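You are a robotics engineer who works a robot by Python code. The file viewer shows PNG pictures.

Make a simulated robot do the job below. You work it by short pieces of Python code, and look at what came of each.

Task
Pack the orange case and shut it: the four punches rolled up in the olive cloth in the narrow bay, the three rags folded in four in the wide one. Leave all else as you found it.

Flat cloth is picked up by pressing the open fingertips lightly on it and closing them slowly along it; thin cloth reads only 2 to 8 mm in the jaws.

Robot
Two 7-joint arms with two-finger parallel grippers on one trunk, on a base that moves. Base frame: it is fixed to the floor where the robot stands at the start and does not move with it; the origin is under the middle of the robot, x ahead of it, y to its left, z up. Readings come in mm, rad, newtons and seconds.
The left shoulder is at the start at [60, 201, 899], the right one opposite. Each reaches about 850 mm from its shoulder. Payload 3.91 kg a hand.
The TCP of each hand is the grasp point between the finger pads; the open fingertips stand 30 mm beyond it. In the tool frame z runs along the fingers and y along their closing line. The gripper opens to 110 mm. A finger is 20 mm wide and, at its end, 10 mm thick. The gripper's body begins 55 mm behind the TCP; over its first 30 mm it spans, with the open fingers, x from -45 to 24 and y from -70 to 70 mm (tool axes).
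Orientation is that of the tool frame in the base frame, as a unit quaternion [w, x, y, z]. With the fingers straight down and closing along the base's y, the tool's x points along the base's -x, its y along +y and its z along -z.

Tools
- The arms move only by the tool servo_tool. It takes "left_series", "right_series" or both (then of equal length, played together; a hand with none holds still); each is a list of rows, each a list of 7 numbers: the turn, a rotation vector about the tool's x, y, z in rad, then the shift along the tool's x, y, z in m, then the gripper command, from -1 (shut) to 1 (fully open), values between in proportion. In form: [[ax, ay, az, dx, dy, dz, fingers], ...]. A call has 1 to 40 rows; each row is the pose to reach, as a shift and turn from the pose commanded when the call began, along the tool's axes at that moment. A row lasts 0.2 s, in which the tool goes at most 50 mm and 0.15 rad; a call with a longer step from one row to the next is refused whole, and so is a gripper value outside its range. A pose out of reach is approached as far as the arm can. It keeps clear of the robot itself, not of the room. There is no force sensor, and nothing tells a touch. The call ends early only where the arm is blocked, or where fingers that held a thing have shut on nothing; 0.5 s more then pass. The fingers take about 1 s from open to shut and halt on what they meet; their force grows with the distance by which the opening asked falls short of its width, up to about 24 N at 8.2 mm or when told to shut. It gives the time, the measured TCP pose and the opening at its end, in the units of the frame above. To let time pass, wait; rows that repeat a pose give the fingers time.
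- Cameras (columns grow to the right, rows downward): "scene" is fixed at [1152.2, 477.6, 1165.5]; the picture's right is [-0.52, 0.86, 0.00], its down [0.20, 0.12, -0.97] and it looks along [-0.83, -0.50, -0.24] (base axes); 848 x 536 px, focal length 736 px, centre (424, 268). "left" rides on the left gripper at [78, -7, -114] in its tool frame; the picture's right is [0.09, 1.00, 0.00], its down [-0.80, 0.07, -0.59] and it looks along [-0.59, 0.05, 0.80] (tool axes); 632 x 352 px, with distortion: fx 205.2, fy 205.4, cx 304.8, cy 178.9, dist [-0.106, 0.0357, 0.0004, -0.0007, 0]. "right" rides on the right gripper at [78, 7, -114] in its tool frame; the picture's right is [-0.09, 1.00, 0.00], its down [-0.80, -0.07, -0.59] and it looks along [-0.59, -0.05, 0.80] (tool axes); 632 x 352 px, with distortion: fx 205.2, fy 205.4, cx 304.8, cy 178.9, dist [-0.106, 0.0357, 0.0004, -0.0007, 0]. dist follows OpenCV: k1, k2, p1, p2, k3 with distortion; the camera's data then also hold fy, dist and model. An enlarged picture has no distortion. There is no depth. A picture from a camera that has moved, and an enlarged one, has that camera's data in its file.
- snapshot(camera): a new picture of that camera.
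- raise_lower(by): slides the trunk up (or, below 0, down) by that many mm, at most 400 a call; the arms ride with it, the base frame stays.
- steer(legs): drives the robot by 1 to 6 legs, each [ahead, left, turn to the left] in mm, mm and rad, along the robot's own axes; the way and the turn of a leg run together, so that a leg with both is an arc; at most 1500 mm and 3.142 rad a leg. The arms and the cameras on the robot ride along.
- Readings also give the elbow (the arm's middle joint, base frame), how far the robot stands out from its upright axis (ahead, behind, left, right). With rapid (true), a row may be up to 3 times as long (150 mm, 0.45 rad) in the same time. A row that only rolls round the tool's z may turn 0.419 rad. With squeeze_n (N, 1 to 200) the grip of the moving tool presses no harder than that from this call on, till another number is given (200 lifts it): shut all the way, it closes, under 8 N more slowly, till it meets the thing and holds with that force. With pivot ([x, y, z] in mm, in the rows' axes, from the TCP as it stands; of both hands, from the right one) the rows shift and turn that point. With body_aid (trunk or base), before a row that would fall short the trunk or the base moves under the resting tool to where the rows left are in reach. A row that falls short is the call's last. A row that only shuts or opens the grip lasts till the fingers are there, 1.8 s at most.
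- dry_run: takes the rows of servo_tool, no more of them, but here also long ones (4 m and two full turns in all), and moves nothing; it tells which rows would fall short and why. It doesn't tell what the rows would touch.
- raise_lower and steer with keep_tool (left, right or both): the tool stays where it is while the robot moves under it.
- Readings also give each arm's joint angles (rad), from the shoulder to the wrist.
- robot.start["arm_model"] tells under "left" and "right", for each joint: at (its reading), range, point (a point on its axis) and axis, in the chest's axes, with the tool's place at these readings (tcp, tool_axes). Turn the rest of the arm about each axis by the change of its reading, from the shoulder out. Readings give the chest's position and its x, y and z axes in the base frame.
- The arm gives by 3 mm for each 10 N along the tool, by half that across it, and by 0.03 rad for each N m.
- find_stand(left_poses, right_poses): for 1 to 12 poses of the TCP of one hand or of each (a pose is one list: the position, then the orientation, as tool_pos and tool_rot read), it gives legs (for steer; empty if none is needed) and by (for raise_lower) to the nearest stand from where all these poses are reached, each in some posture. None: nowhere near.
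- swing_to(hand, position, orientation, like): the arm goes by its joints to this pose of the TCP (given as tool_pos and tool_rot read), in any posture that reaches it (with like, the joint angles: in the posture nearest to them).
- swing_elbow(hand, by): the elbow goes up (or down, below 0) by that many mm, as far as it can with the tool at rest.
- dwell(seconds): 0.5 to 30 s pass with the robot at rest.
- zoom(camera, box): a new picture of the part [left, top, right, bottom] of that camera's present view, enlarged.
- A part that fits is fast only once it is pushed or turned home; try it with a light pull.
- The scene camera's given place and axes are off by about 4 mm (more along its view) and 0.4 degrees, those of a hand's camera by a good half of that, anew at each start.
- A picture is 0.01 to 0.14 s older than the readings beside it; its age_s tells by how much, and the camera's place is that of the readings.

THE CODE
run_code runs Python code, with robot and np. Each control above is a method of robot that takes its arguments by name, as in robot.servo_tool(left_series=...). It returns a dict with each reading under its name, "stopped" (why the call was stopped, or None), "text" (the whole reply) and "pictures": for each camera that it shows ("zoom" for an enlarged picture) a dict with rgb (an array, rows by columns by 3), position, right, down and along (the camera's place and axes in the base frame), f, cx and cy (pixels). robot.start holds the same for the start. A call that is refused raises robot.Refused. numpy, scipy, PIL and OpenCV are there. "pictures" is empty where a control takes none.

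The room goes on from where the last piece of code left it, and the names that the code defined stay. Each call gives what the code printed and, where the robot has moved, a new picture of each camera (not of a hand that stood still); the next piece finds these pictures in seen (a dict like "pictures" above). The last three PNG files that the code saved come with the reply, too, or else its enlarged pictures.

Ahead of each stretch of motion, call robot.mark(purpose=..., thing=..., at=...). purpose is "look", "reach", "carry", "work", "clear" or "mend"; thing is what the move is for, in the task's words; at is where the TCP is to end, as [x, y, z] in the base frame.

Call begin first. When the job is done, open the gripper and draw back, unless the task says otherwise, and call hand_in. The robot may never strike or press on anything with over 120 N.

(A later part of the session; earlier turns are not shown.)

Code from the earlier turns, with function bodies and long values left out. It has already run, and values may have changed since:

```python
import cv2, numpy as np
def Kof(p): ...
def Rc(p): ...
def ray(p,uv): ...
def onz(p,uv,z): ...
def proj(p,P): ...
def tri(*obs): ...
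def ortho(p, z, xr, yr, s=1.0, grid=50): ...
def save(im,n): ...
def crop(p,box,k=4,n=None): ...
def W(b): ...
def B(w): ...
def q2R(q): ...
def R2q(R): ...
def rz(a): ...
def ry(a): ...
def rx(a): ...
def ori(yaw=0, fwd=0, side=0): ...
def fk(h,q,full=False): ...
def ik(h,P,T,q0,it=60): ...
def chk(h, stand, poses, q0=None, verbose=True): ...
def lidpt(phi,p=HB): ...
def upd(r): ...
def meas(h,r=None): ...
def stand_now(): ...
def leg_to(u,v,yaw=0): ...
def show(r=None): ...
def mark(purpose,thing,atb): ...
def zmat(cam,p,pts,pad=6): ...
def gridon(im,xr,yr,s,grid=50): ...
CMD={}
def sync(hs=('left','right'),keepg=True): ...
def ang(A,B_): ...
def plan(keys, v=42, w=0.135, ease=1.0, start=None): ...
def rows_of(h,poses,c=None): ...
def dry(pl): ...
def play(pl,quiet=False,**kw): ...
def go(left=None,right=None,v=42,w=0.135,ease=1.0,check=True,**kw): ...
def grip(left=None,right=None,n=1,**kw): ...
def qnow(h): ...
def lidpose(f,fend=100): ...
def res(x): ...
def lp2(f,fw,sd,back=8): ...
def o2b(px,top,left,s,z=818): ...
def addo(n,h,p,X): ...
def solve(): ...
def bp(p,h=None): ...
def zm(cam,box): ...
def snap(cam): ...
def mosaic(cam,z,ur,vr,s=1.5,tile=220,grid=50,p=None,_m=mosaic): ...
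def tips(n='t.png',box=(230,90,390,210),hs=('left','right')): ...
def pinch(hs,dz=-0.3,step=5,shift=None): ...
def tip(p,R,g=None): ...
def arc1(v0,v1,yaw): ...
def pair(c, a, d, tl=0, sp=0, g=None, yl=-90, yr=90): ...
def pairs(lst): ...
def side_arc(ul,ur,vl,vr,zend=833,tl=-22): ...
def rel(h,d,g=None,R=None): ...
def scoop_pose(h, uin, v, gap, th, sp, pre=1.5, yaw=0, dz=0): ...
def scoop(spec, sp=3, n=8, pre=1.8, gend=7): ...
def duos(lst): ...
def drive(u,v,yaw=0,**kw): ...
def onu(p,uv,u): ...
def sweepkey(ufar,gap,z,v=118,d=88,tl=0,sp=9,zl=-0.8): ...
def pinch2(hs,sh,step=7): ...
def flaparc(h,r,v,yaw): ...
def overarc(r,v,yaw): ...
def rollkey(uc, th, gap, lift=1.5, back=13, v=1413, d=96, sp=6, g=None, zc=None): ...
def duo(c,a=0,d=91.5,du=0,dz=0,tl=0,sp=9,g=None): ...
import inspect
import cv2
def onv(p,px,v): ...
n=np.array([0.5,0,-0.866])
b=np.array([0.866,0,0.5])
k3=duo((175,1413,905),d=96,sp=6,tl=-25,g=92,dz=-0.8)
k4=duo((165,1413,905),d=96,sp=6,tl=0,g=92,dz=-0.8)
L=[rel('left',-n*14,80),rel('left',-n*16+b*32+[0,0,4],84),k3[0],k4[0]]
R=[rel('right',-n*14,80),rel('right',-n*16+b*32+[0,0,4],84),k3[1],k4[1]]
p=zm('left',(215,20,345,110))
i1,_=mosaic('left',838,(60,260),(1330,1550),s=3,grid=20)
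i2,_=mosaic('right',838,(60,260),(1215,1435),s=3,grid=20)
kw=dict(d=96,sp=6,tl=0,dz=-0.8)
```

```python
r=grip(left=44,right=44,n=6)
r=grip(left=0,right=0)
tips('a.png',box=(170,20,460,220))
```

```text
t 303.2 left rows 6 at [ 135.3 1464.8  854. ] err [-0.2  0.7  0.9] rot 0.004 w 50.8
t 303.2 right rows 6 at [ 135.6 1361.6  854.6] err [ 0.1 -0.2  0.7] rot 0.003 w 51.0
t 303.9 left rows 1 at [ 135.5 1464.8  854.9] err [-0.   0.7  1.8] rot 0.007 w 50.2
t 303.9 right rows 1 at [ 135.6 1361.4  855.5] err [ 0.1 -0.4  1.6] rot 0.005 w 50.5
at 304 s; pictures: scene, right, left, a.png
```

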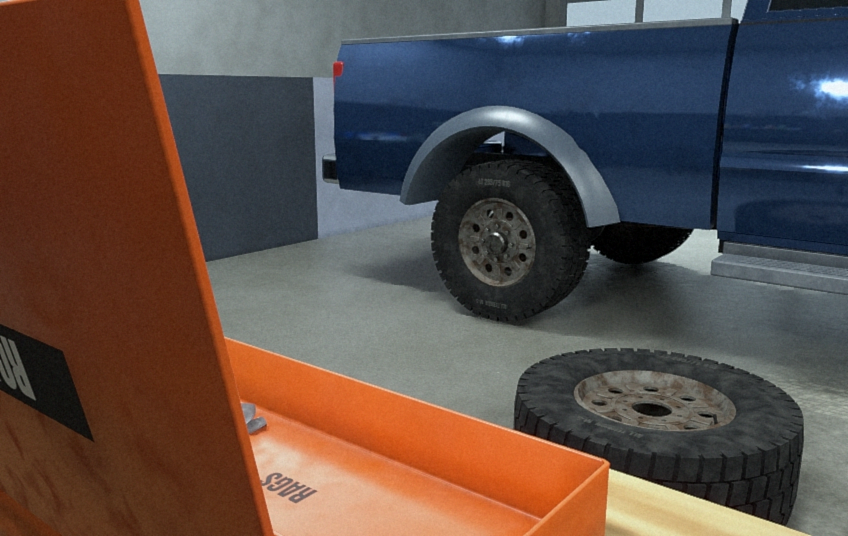

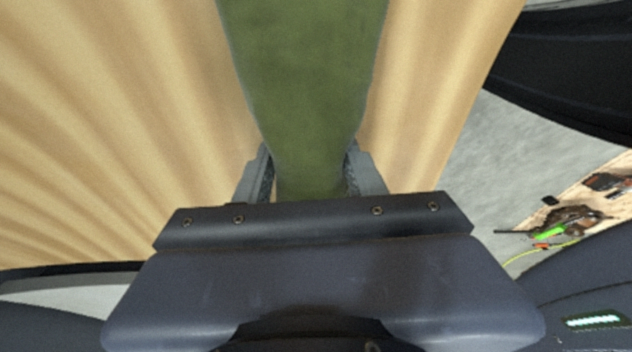

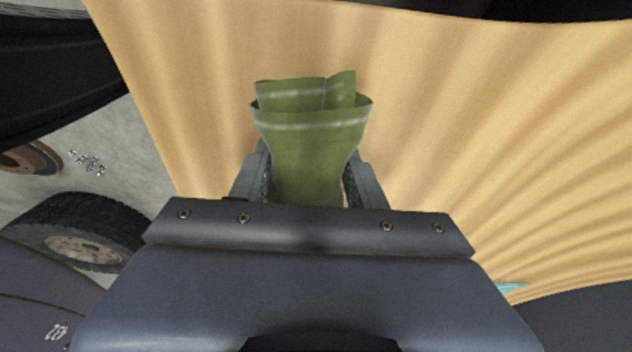

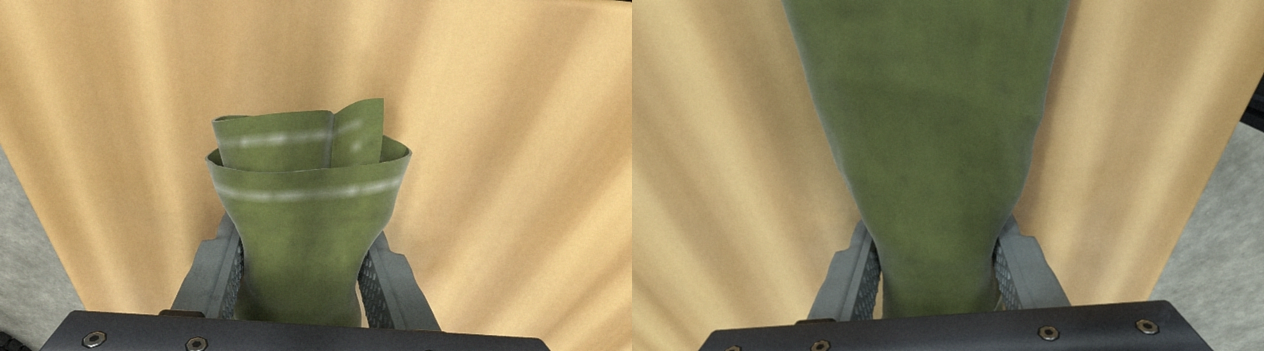

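```python
mark('carry','punch roll',(190,1413,1010))
kw=dict(d=96,sp=6,dz=-0.8)
r=go(**duos([dict(c=(135.5,1413,840),tl=0,**kw),dict(c=(137,1413,868),tl=0,**kw)]),v=12)
tips('a.png',box=(170,20,460,220))
```

```text
STOPPED clock: 305.4
left_tool_pos: [773.6, 1258.3, 897.9]
left_tool_rot: [0.033, 0.75, 0.659, -0.04]
left_gripper_width: 0.0
left_joint angles: [-0.84, 0.965, -0.646, 2.035, 0.712, 0.459, -1.838]
left_elbow: [642.0, 1290.0, 1385.0]
right_tool_pos: [760.3, 1156.6, 898.2]
right_tool_rot: [0.04, -0.661, 0.749, 0.034]
right_gripper_width: 8.2
right_joint angles: [-0.248, 0.848, 0.129, 2.018, -0.771, 0.483, -0.515]
right_elbow: [664.0, 992.0, 1364.0]
left joints allow a turn about the tool's z of: [2.793, -2.618]
right joints allow a turn about the tool's z of: [2.618, -2.793]
trunk travel left (down, up): [-577.0, 13.0]
robot x, y, heading: [386.8, 1248.2, -0.125]
stands out: [440.0, 290.0, 300.0, 290.0]
chest position: [391.1, 1248.8, 1133.1]
chest axes: [[0.9917, -0.1285, -0.0019], [0.1285, 0.9917, 0.0003], [0.0018, -0.0005, 1.0]]
stopped in row 6 (left hand): the held thing left the tool; the commanded pose is now the measured one
Traceback (most recent call last):
  File "code100", line 4, in <module>
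    r=go(**duos([dict(c=(135.5,1413,840),tl=0,**kw),dict(c=(137,1413,868),tl=0,**kw)]),v=12)
  File "code10", line 59, in go
    return play(pl,**kw)
  File "code10", line 48, in play
    print('STOPPED',r['text']); sync(tuple(pl)); raise RuntimeError('stopped: %s'%r['stopped'])
                                                 ^^^^^^^^^^^^^^^^^^^^^^^^^^^^^^^^^^^^^^^^^^^^^^
RuntimeError: stopped: stopped in row 6 (left hand): the held thing left the tool; the commanded pose is now the measured one
at 306 s; pictures: scene, right, left
```

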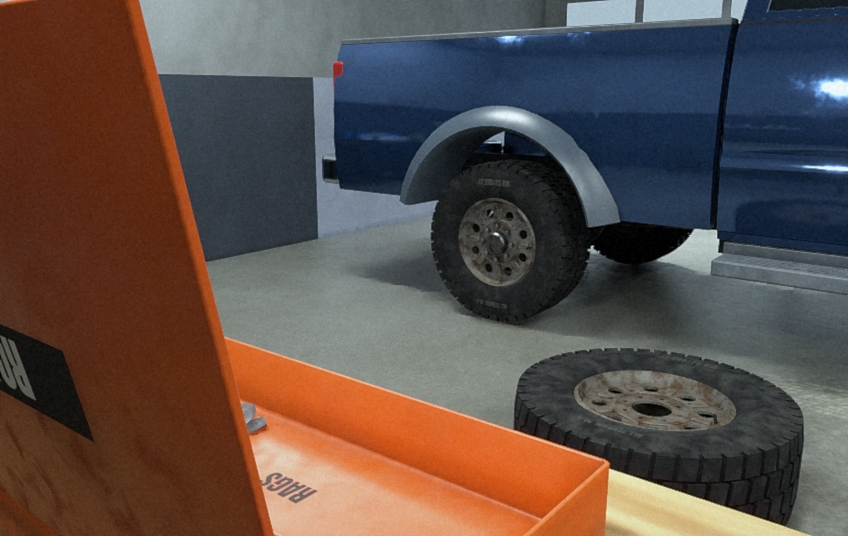

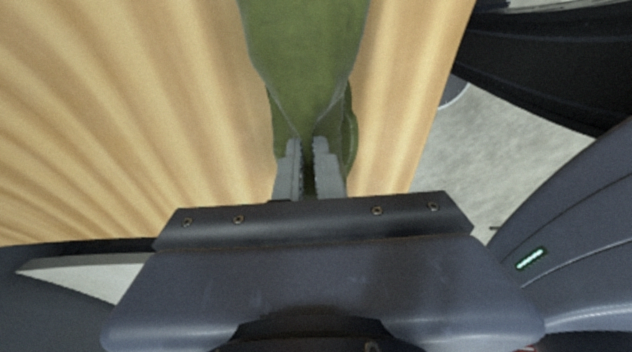

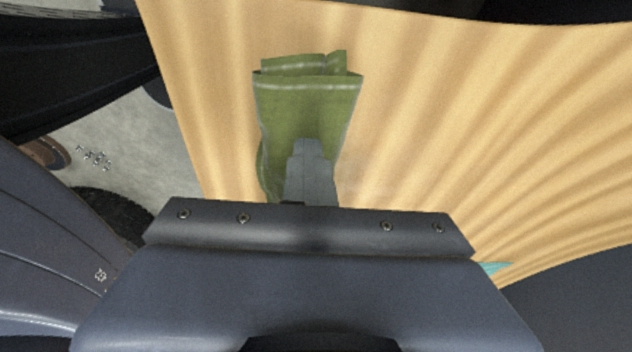

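```python
show()
a=zm('left',(220,30,400,210))['rgb']; b=zm('right',(200,0,420,210))['rgb']
save(a,'a.png'); save(b,'b.png')
i1,_=mosaic('left',830,(60,220),(1330,1550),s=3,grid=20); i2,_=mosaic('right',830,(60,220),(1215,1435),s=3,grid=20)
save(np.hstack([i1,i2]),'c.png')
```

```text
t 305.4 stopped stopped in row 6 (left hand): the held thing left the tool; the commanded pose is now the measured one stand [-245.4 1406.5 1133.1    0. ]
  left [ 137.1 1465.   897.9] z [-0.0, -0.1, -0.99] y [1.0, -0.0, -0.0] w 0.0 q [-0.84, 0.965, -0.646, 2.035, 0.712, 0.459, -1.838]
  right [ 136.6 1362.5  898.2] z [0.0, 0.1, -0.99] y [-1.0, -0.0, -0.0] w 8.2 q [-0.248, 0.848, 0.129, 2.018, -0.771, 0.483, -0.515]
at 306 s; pictures: a.png, b.png, c.png
```

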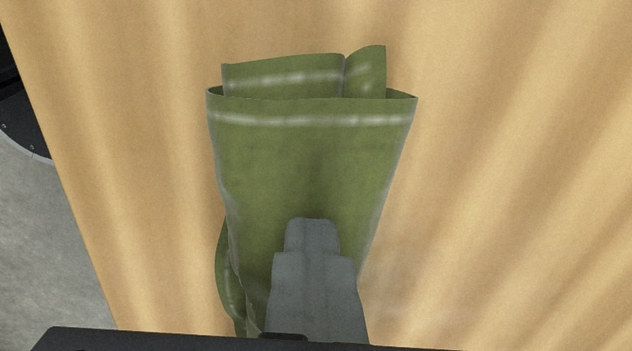

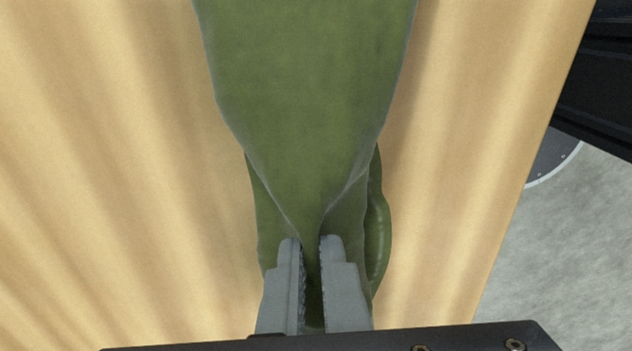

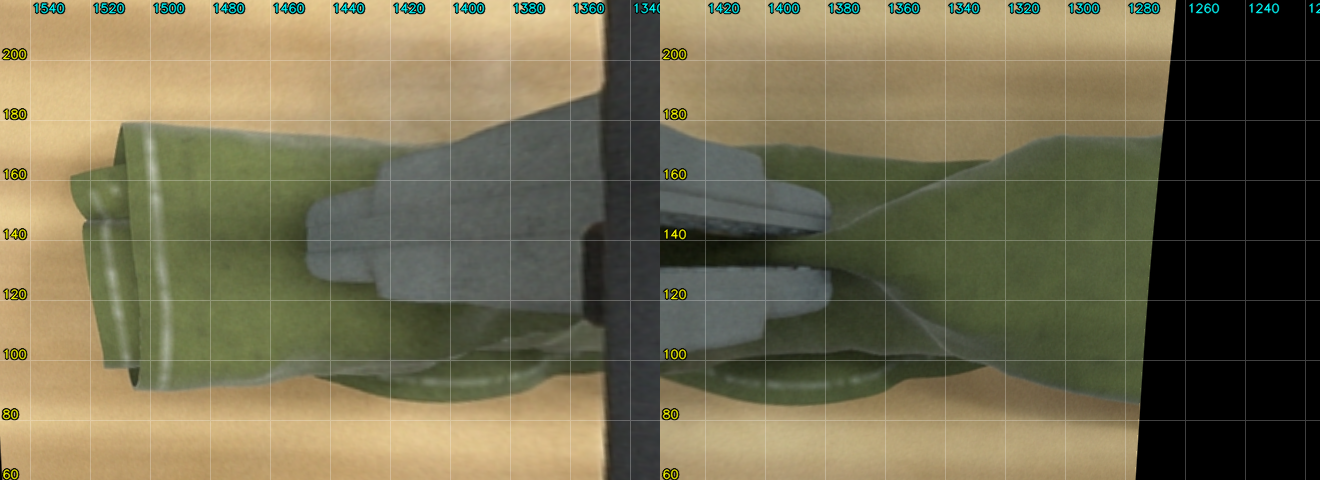

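```python
b=zm('right',(270,115,350,205)); save(b['rgb'],'a.png')
import types
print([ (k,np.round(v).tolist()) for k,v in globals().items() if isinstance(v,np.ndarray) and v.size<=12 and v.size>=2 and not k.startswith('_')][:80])
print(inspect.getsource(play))
import os; print(sorted(os.listdir('.'))[:50])
```

```text
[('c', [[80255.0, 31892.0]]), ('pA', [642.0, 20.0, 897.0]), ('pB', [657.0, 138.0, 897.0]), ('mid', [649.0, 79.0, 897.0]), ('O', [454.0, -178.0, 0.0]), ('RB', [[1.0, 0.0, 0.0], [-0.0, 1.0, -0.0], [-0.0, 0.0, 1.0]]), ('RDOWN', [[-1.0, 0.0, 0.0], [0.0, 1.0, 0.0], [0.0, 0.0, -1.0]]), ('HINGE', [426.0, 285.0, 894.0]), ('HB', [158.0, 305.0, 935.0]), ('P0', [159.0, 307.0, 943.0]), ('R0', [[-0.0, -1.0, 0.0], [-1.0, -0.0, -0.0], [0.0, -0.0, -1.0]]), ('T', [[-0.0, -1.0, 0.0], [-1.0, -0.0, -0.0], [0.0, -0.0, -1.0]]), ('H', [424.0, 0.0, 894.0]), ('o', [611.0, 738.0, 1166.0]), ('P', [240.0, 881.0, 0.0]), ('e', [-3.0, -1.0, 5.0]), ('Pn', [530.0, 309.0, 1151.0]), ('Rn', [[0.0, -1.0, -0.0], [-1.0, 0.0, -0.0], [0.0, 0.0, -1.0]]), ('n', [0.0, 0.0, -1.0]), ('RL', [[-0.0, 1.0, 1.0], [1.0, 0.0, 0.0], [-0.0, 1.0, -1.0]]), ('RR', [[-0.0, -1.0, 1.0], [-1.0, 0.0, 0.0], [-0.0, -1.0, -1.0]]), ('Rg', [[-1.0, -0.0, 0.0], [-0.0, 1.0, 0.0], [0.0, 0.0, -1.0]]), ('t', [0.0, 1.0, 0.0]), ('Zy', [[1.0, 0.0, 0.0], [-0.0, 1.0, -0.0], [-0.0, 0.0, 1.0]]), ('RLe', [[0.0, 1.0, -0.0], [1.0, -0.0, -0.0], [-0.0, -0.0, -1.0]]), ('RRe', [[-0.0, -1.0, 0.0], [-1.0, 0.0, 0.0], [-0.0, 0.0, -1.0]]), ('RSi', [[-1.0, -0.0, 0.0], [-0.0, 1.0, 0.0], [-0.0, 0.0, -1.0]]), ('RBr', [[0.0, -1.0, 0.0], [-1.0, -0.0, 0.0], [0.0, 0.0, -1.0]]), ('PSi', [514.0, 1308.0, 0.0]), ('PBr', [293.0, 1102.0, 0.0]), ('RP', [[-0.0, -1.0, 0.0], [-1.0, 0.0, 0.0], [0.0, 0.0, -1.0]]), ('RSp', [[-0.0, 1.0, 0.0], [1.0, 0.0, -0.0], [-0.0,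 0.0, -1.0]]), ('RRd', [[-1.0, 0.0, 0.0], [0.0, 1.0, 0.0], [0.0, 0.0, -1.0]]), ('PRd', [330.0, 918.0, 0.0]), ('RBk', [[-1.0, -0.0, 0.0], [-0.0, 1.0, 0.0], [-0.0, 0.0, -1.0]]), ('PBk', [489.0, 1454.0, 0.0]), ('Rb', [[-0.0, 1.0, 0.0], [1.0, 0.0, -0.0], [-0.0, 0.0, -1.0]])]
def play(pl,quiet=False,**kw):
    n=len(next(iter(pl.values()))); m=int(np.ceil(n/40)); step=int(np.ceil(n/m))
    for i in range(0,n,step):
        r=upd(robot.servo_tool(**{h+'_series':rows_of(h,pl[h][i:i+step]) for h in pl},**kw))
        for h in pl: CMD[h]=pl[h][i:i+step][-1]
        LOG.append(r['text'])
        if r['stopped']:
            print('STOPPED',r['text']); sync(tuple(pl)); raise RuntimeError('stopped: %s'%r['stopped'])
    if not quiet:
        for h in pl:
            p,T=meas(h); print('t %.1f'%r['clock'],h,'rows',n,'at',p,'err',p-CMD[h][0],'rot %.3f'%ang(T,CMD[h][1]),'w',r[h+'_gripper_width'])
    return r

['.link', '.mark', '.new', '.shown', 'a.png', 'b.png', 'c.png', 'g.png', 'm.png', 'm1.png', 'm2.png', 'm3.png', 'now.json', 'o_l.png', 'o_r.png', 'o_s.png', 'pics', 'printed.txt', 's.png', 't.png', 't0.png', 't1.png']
at 306 s; pictures: a.png
```

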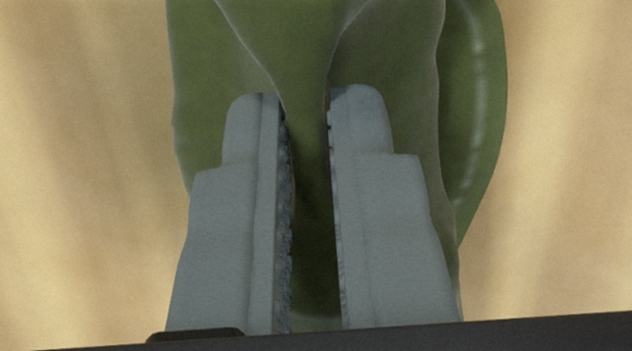

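```python
mark('mend','punch roll',(135,1405,855))
kw=dict(d=96,sp=6,tl=0,dz=-0.8)
r=go(**duos([dict(c=(136,1411,864),g=40,**kw),dict(c=(135,1405,860),g=102,**kw)]),v=20)
r=go(**duos([dict(c=(134,1405,824.2),g=102,**kw)]),v=20)
tips('a.png',box=(170,20,460,220))
```

```text
t 307.0 left rows 2 at [ 135.  1456.4  889.6] err [0.  0.3 0.2] rot 0.004 w 101.6
t 307.0 right rows 2 at [ 135.1 1353.3  890.4] err [ 0.1 -0.6  0.2] rot 0.005 w 102.4
t 308.3 left rows 4 at [ 133.7 1455.6  854. ] err [-0.3 -0.5  0.4] rot 0.004 w 101.6
t 308.3 right rows 4 at [ 134.2 1353.5  854.9] err [ 0.2 -0.4  0.5] rot 0.005 w 102.4
at 308 s; pictures: scene, right, left, a.png
```

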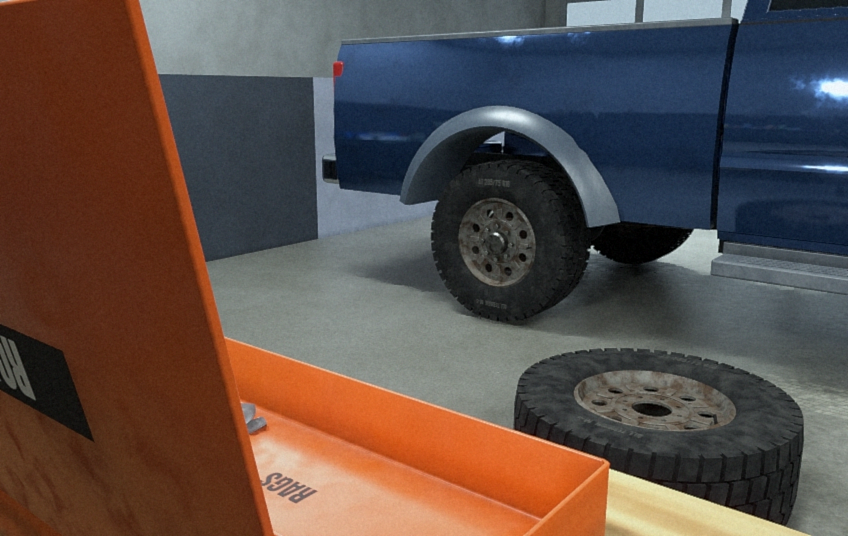

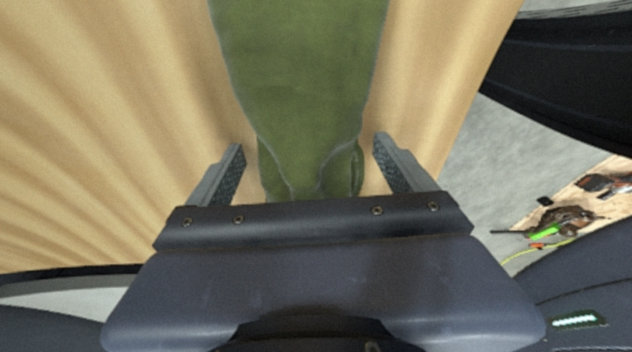

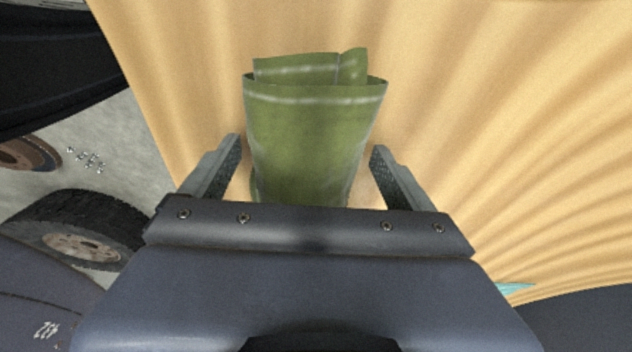

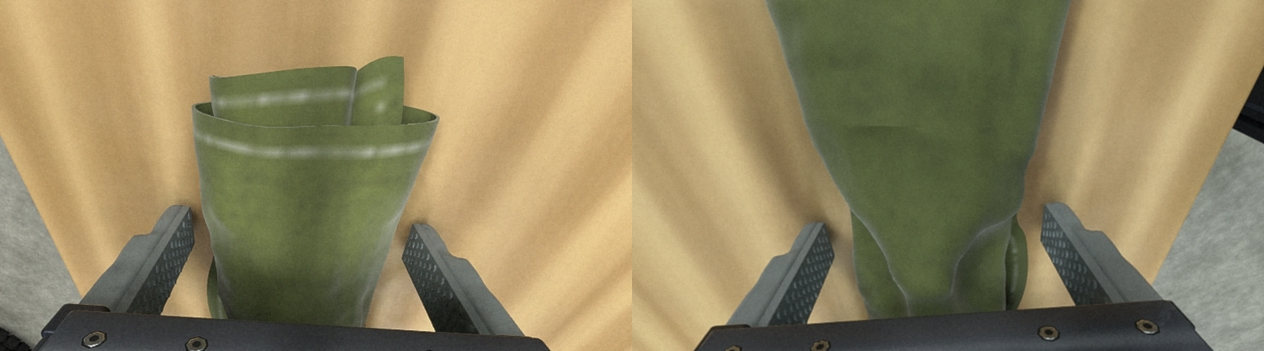

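```python
r=grip(left=45,right=45,n=6)
tips('a.png',box=(220,60,400,215))
```

```text
t 311.1 left rows 6 at [ 133.9 1456.3  855. ] err [-0.1  0.1  1.4] rot 0.004 w 49.2
t 311.1 right rows 6 at [ 134.6 1353.7  855.5] err [ 0.6 -0.1  1.1] rot 0.006 w 50.8
at 312 s; pictures: scene, right, left, a.png
```

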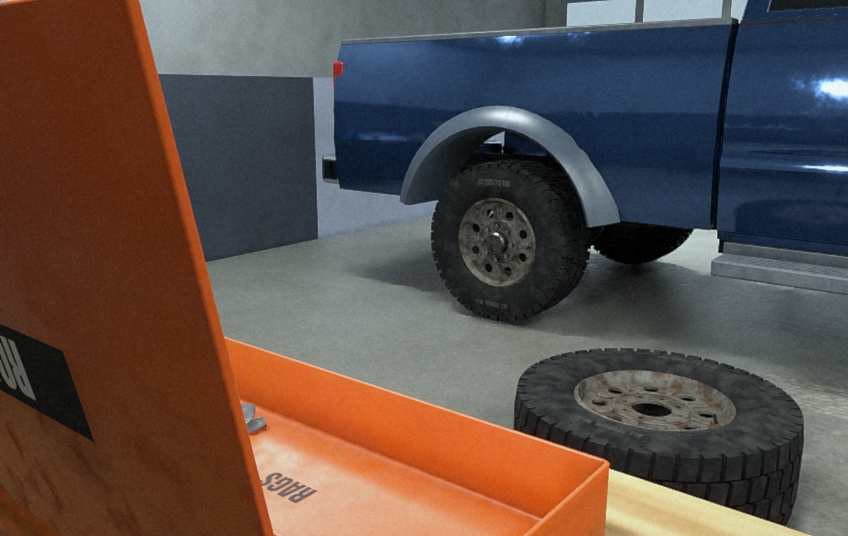

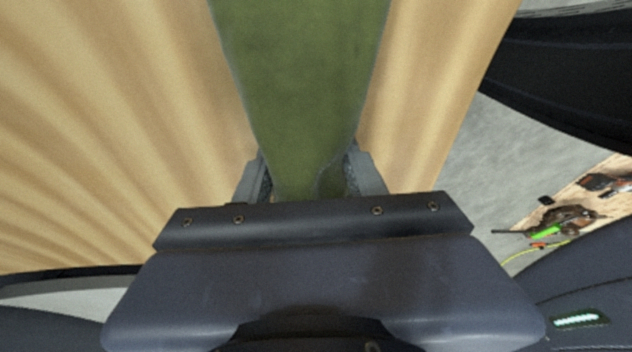

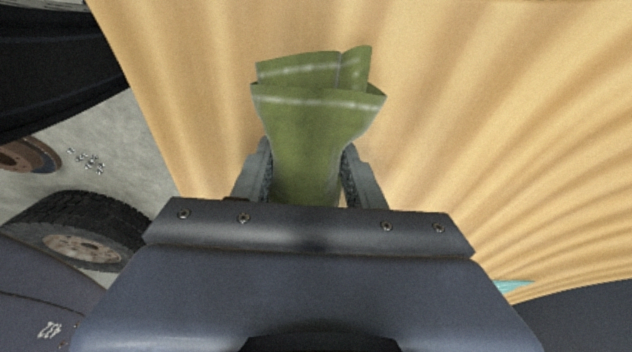

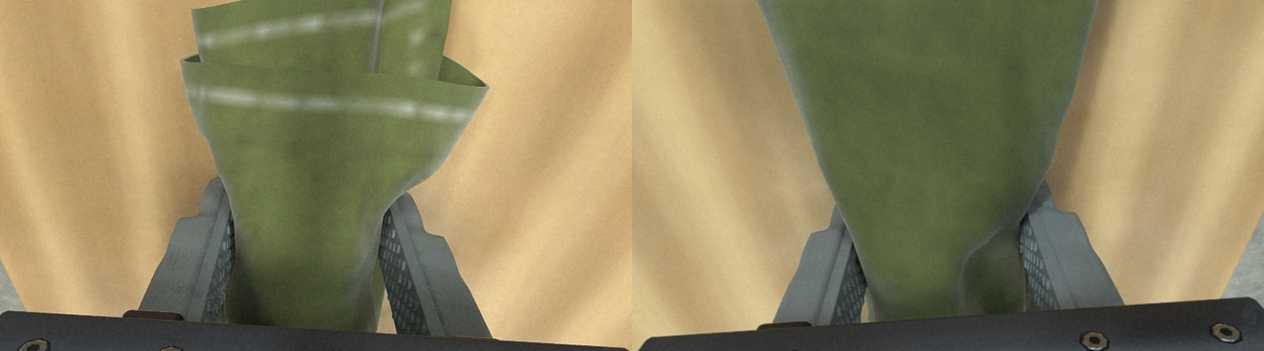

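```python
for z in (832,838,843):
    pl={h:[] for h in ('left','right')}
    l,r_=duo(c=(134,1405,z),g=0,**kw)
    for h,k in (('left',l),('right',r_)):
        P0=CMD[h][0]
        pl[h]=[(P0+(k[0]-P0)*t,k[1],0.) for t in (0.34,0.67,1)]
    r=play(pl,squeeze_n=6)
    if max(r['left_gripper_width'],r['right_gripper_width'])<28: break
tips('a.png',box=(220,60,400,215))
```

```text
t 315.7 left rows 3 at [ 134.3 1456.2  862. ] err [0.3 0.1 0.6] rot 0.001 w 37.0
t 315.7 right rows 3 at [ 134.5 1354.   862.5] err [0.5 0.2 0.3] rot 0.004 w 39.1
t 317.4 left rows 3 at [ 134.1 1455.9  867.3] err [ 0.1 -0.3 -0.1] rot 0.005 w 36.2
t 317.4 right rows 3 at [ 134.  1353.7  868.6] err [-0.  -0.2  0.4] rot 0.006 w 36.4
t 318.2 left rows 3 at [ 133.8 1456.1  871.8] err [-0.2  0.  -0.6] rot 0.005 w 36.2
t 318.2 right rows 3 at [ 134.1 1353.9  872.3] err [ 0.1  0.  -0.9] rot 0.006 w 36.2
at 318 s; pictures: scene, right, left, a.png
```

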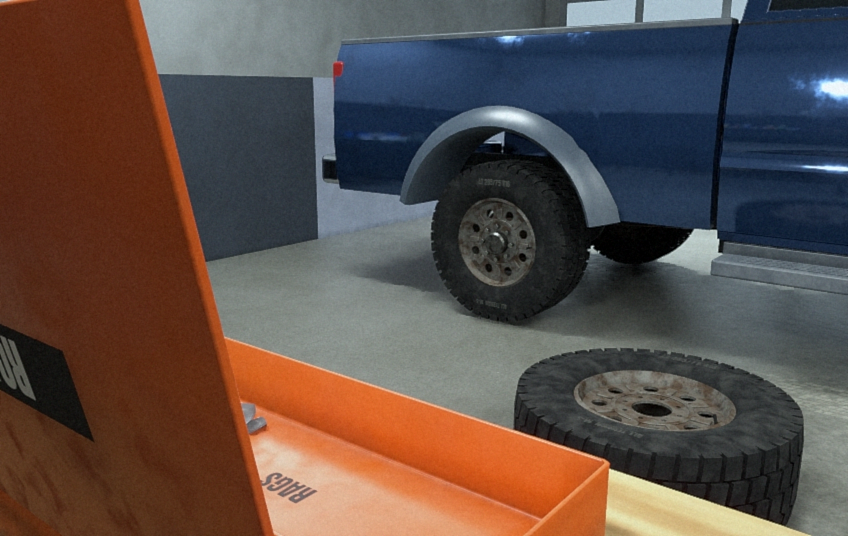

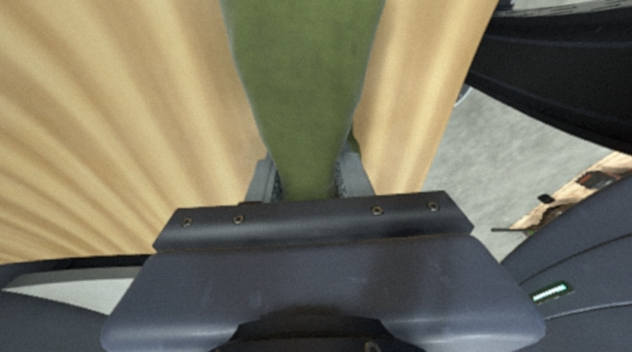

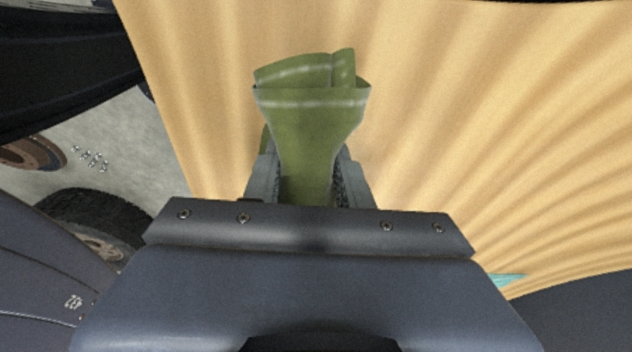

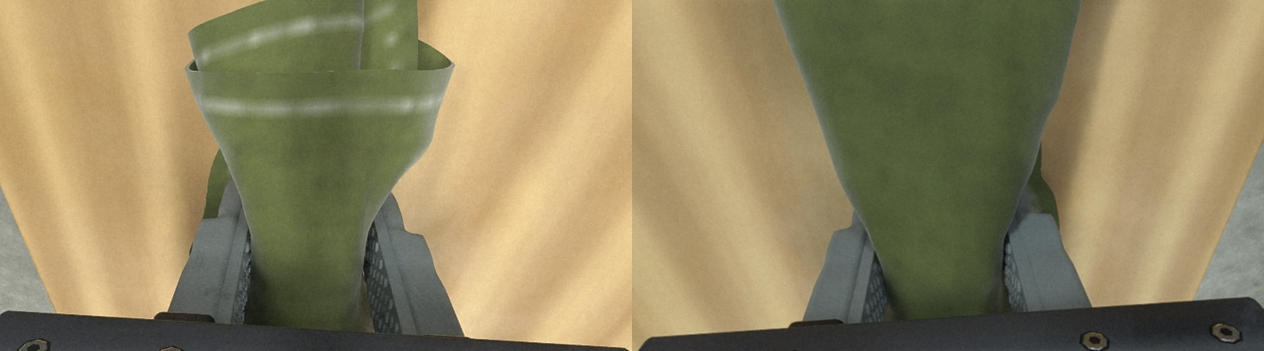

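```python
r=grip(left=0,right=0,n=2,squeeze_n=200)
mark('carry','punch roll',(134,1405,900))
r=go(**duos([dict(c=(134,1405,866),**kw)]),v=8)
tips('a.png',box=(220,60,400,215))
```

```text
t 319.3 left rows 2 at [ 134.1 1456.1  871.9] err [ 0.1 -0.1 -0.5] rot 0.006 w 35.6
t 319.3 right rows 2 at [ 134.5 1353.7  872.6] err [ 0.5 -0.1 -0.6] rot 0.007 w 35.8
t 320.7 left rows 5 at [ 134.3 1456.1  894.5] err [ 0.3 -0.  -0.9] rot 0.008 w 35.6
t 320.7 right rows 5 at [ 134.6 1353.6  896. ] err [ 0.6 -0.2 -0.2] rot 0.006 w 35.6
at 321 s; pictures: scene, right, left, a.png
```

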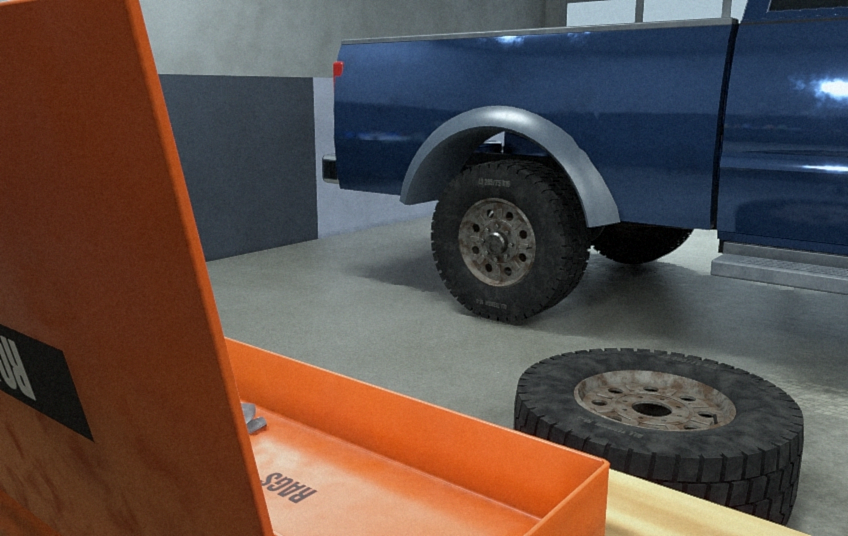

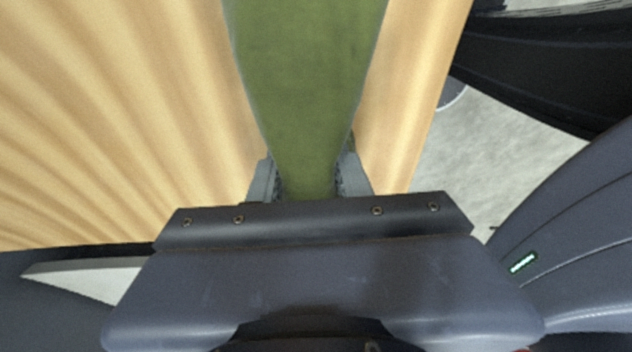

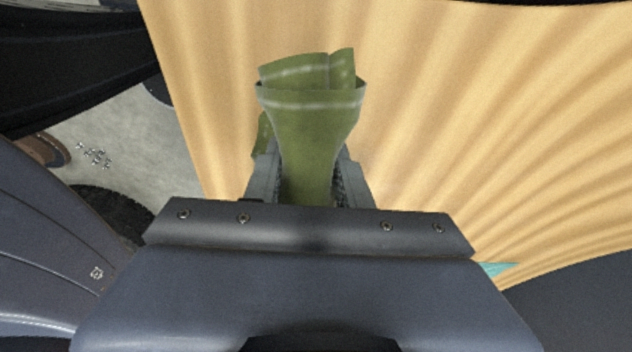

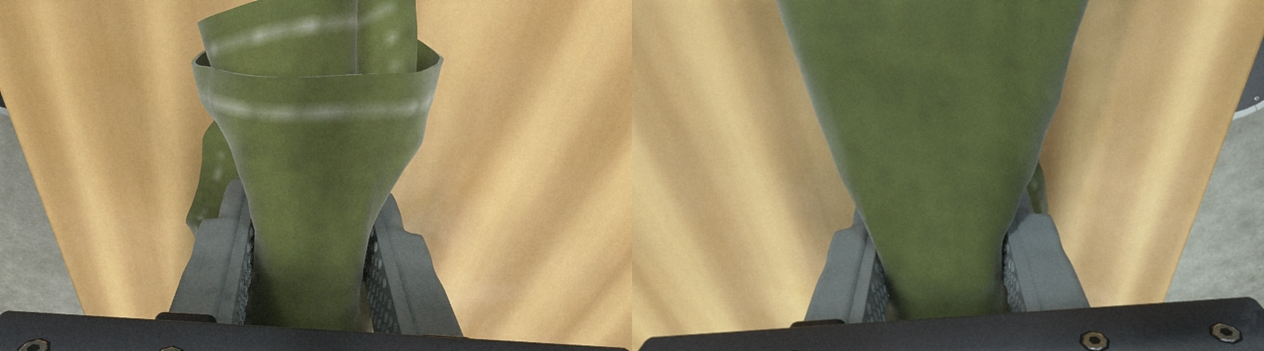

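```python
mark('carry','punch roll',(200,1405,1020))
kw2=dict(d=96,sp=6,dz=-0.8)
r=go(**duos([dict(c=(136,1405,920),tl=0,**kw2),dict(c=(160,1405,975),tl=4,**kw2),dict(c=(200,1405,992),tl=8,**kw2)]),v=20)
tips('a.png',box=(220,30,400,215))
```

```text
t 323.2 left rows 10 at [ 196.1 1456.5 1021.7] err [0.3 0.3 0.6] rot 0.002 w 35.6
t 323.2 right rows 10 at [ 196.5 1354.  1022.8] err [0.7 0.1 0.9] rot 0.005 w 35.6
at 323 s; pictures: scene, right, left, a.png
```

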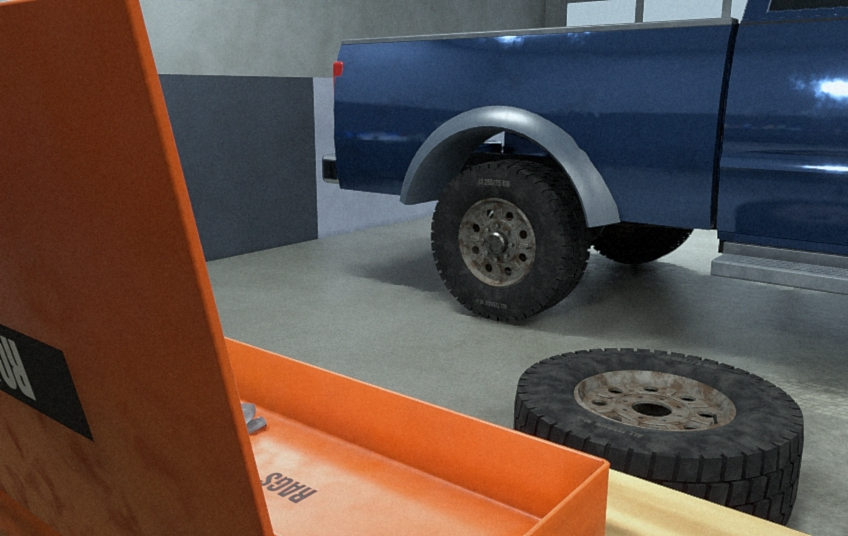

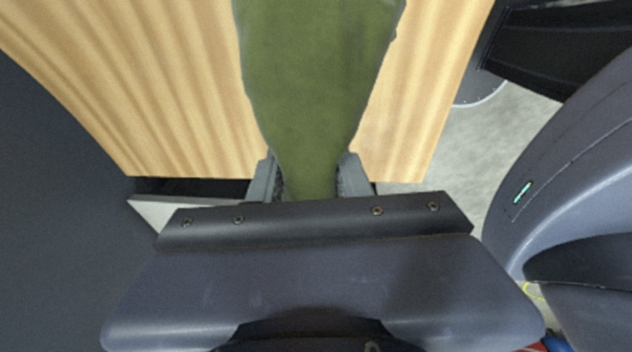

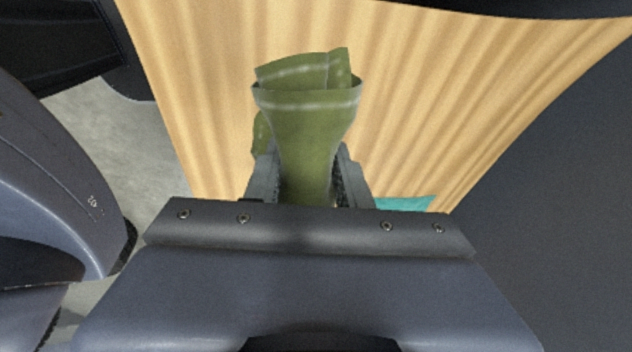

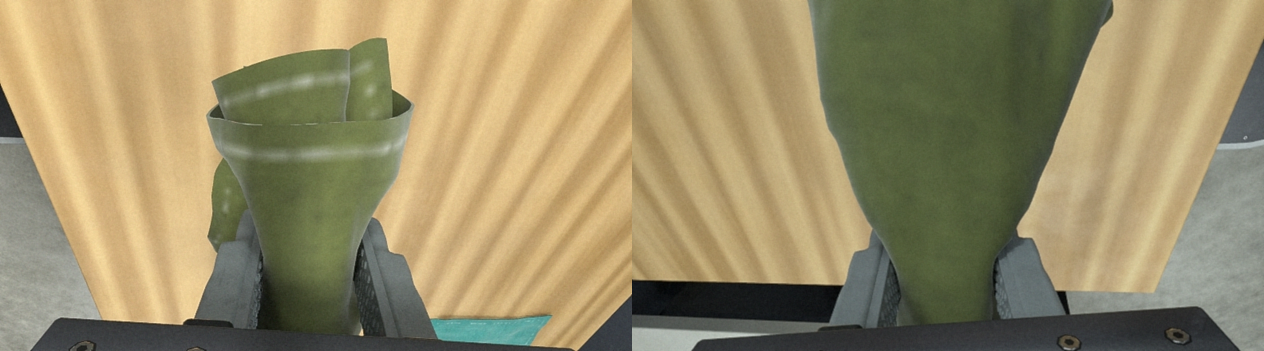

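```python
mark('carry','punch roll',(195,309,1020))
r=drive(-250,310)
show()
```

```text
t 328.8 stopped None stand [-234.9  319.9 1133.5    1.9]
  left [ 203.5  379.4 1021.4] z [0.14, -0.1, -0.98] y [0.99, 0.03, 0.14] w 35.6 q [-1.086, 0.796, -0.922, 1.887, 0.518, 0.714, -1.639]
  right [ 207.6  277.1 1022.5] z [0.14, 0.1, -0.99] y [-0.99, -0.03, -0.14] w 35.5 q [-0.204, 0.588, 0.271, 1.885, -0.649, 0.768, -0.684]
t 328.8 stopped None stand [-234.9  319.9 1133.5    1.9]
  left [ 203.5  379.4 1021.4] z [0.14, -0.1, -0.98] y [0.99, 0.03, 0.14] w 35.6 q [-1.086, 0.796, -0.922, 1.887, 0.518, 0.714, -1.639]
  right [ 207.6  277.1 1022.5] z [0.14, 0.1, -0.99] y [-0.99, -0.03, -0.14] w 35.5 q [-0.204, 0.588, 0.271, 1.885, -0.649, 0.768, -0.684]
at 329 s; pictures: scene, right, left
```

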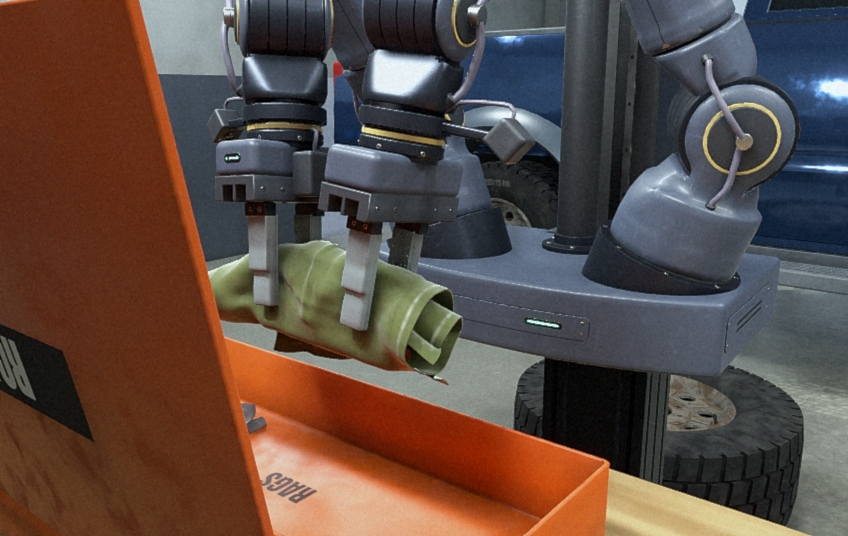

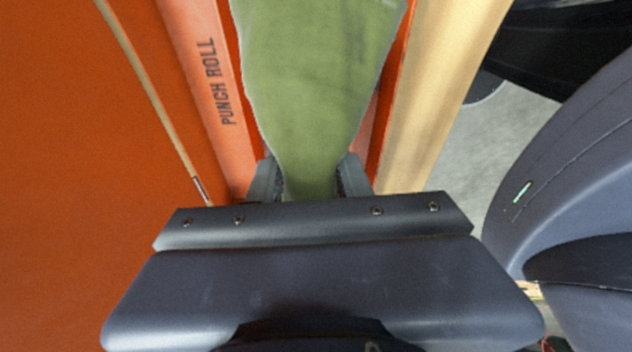

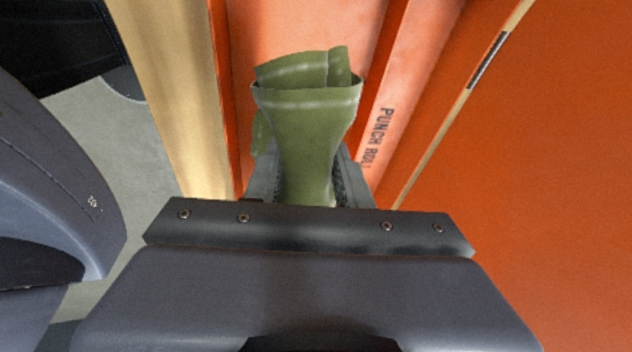

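```python
p=zm('scene',(195,220,485,400)); save(p['rgb'],'a.png')
p2=zm('scene',(370,270,480,395)); save(p2['rgb'],'b.png')
q=zm('left',(225,85,305,175)); save(q['rgb'],'c.png')
```

```text
at 329 s; pictures: a.png, b.png, c.png
```

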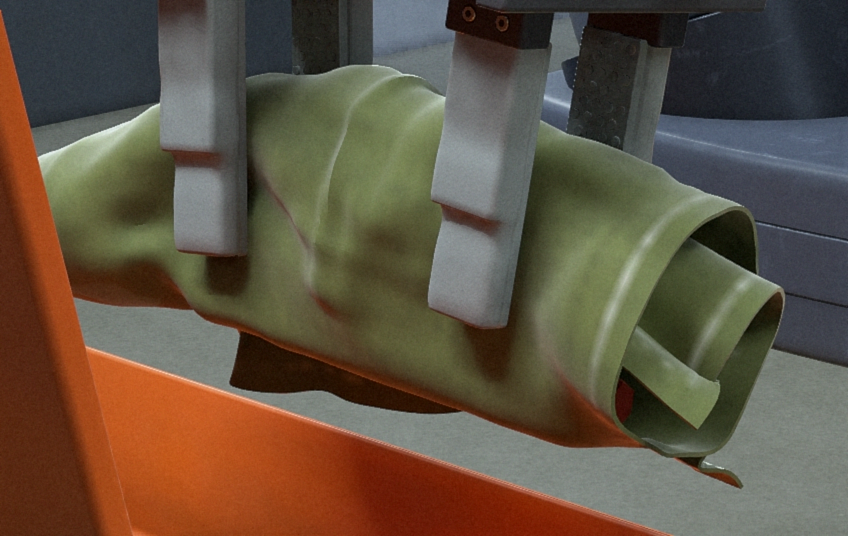

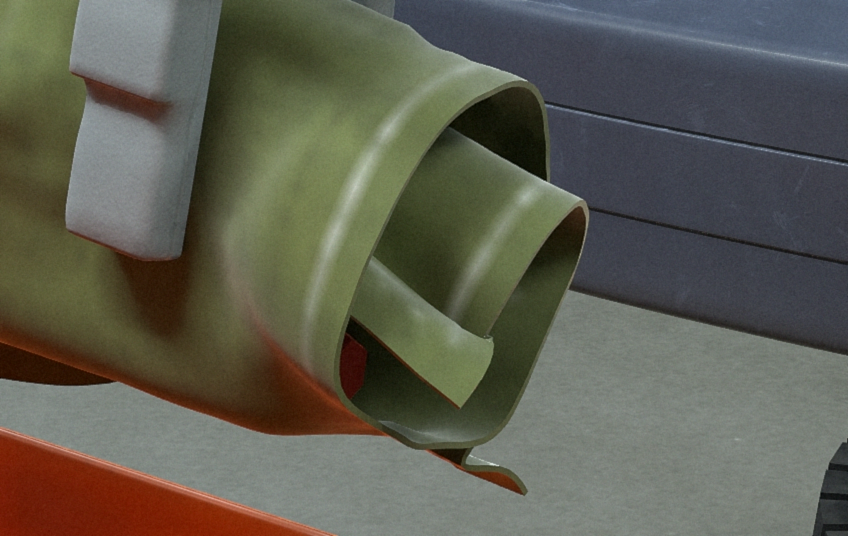

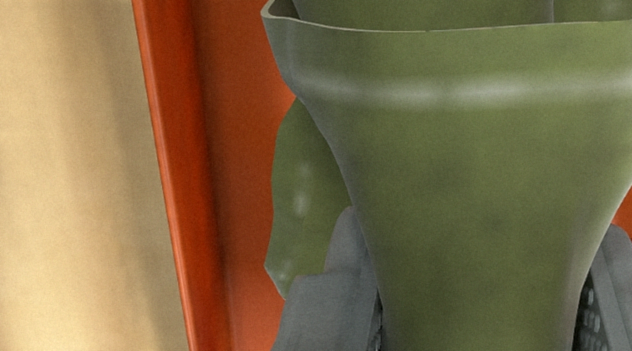

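```python
for u in (180,195,210):
    print(u,'tail',[tuple(np.round(onu(p,[q_],u)[0],0)[1:]) for q_ in [(740,487),(230,385),(460,412)]])
for u in (210,225):
    print(u,'bottom',[tuple(np.round(onu(p,[q_],u)[0],0)[1:]) for q_ in [(560,447),(400,385),(200,318),(80,298)]], 'red',np.round(onu(p2,[(358,360)],u)[0],0),'outer edge',np.round(onu(p2,[(340,390)],u)[0],0))
def over(pic,segs,sc=2):
    im=cv2.resize(pic['rgb'],None,fx=sc,fy=sc,interpolation=cv2.INTER_CUBIC).copy()
    for a,b,col in segs:
        P=np.linspace(a,b,40); uv=proj(pic,P)
        for x,y in uv:
            if 0<=x<pic['rgb'].shape[1] and 0<=y<pic['rgb'].shape[0]: cv2.circle(im,(int((x+.5)*sc),int((y+.5)*sc)),1,col,-1)
    return im
CS=[((319,29,868),(319,539,868),(0,255,0)),((421.5,29,893),(421.5,539,893),(0,0,255)),((419,29,825.5),(419,539,825.5),(0,255,255)),((124,29,893),(124,539,893),(255,255,255)),((124,542,893),(421,542,893),(255,255,255))]
save(over(snap('left'),CS),'a.png'); save(over(snap('right'),CS),'b.png')
```

```text
180 tail [(np.float64(423.0), np.float64(942.0)), (np.float64(217.0), np.float64(924.0)), (np.float64(321.0), np.float64(939.0))]
195 tail [(np.float64(434.0), np.float64(949.0)), (np.float64(236.0), np.float64(932.0)), (np.float64(335.0), np.float64(946.0))]
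210 tail [(np.float64(445.0), np.float64(957.0)), (np.float64(254.0), np.float64(940.0)), (np.float64(350.0), np.float64(954.0))]
210 bottom [(np.float64(386.0), np.float64(953.0)), (np.float64(327.0), np.float64(957.0)), (np.float64(241.0), np.float64(959.0)), (np.float64(182.0), np.float64(954.0))] red [210. 409. 973.] outer edge [210. 405. 966.]
225 bottom [(np.float64(399.0), np.float64(961.0)), (np.float64(342.0), np.float64(965.0)), (np.float64(260.0), np.float64(967.0)), (np.float64(203.0), np.float64(962.0))] red [225. 421. 980.] outer edge [225. 417. 974.]
at 329 s; pictures: a.png, b.png
```

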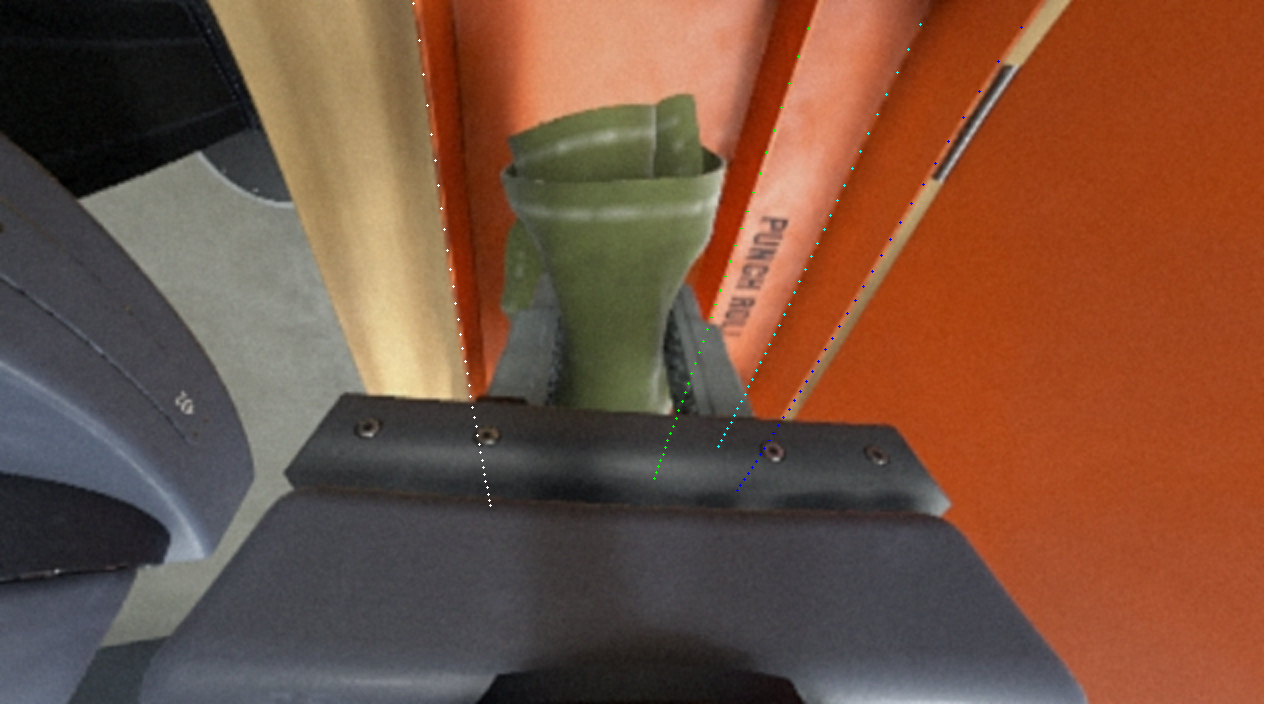

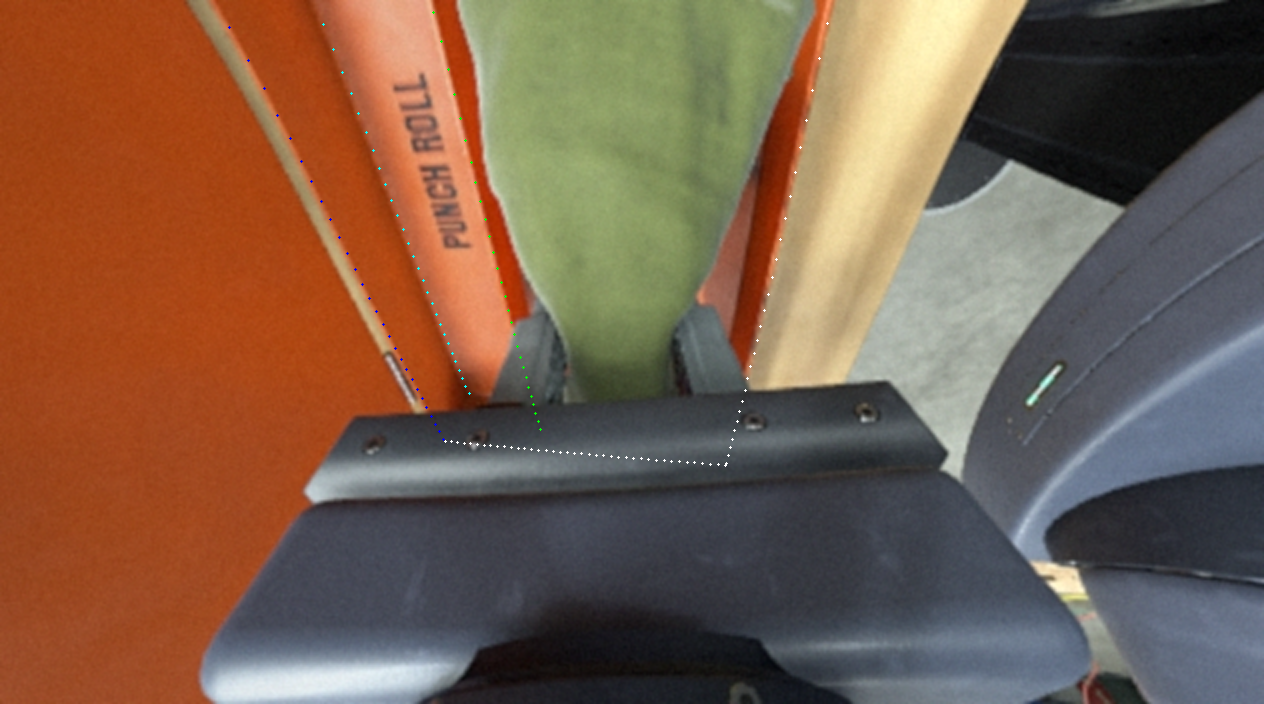

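```python
mark('carry','punch roll',(358,309,880))
keys=[dict(c=(300,313,988),tl=12,**kw2),dict(c=(368,309,962),tl=13,**kw2),dict(c=(379,309,925),tl=13,**kw2),dict(c=(379,309,898),tl=12,**kw2)]
r=go(**duos(keys),v=24)
tips('a.png',box=(170,20,460,220))
```

```text
t 332.2 left rows 12 at [372.1 362.2 926.7] err [-0.7  2.1 -0.1] rot 0.004 w 35.6
t 332.2 right rows 12 at [372.8 259.5 927.9] err [0.  1.6 0.3] rot 0.008 w 35.5
at 332 s; pictures: scene, right, left, a.png
```

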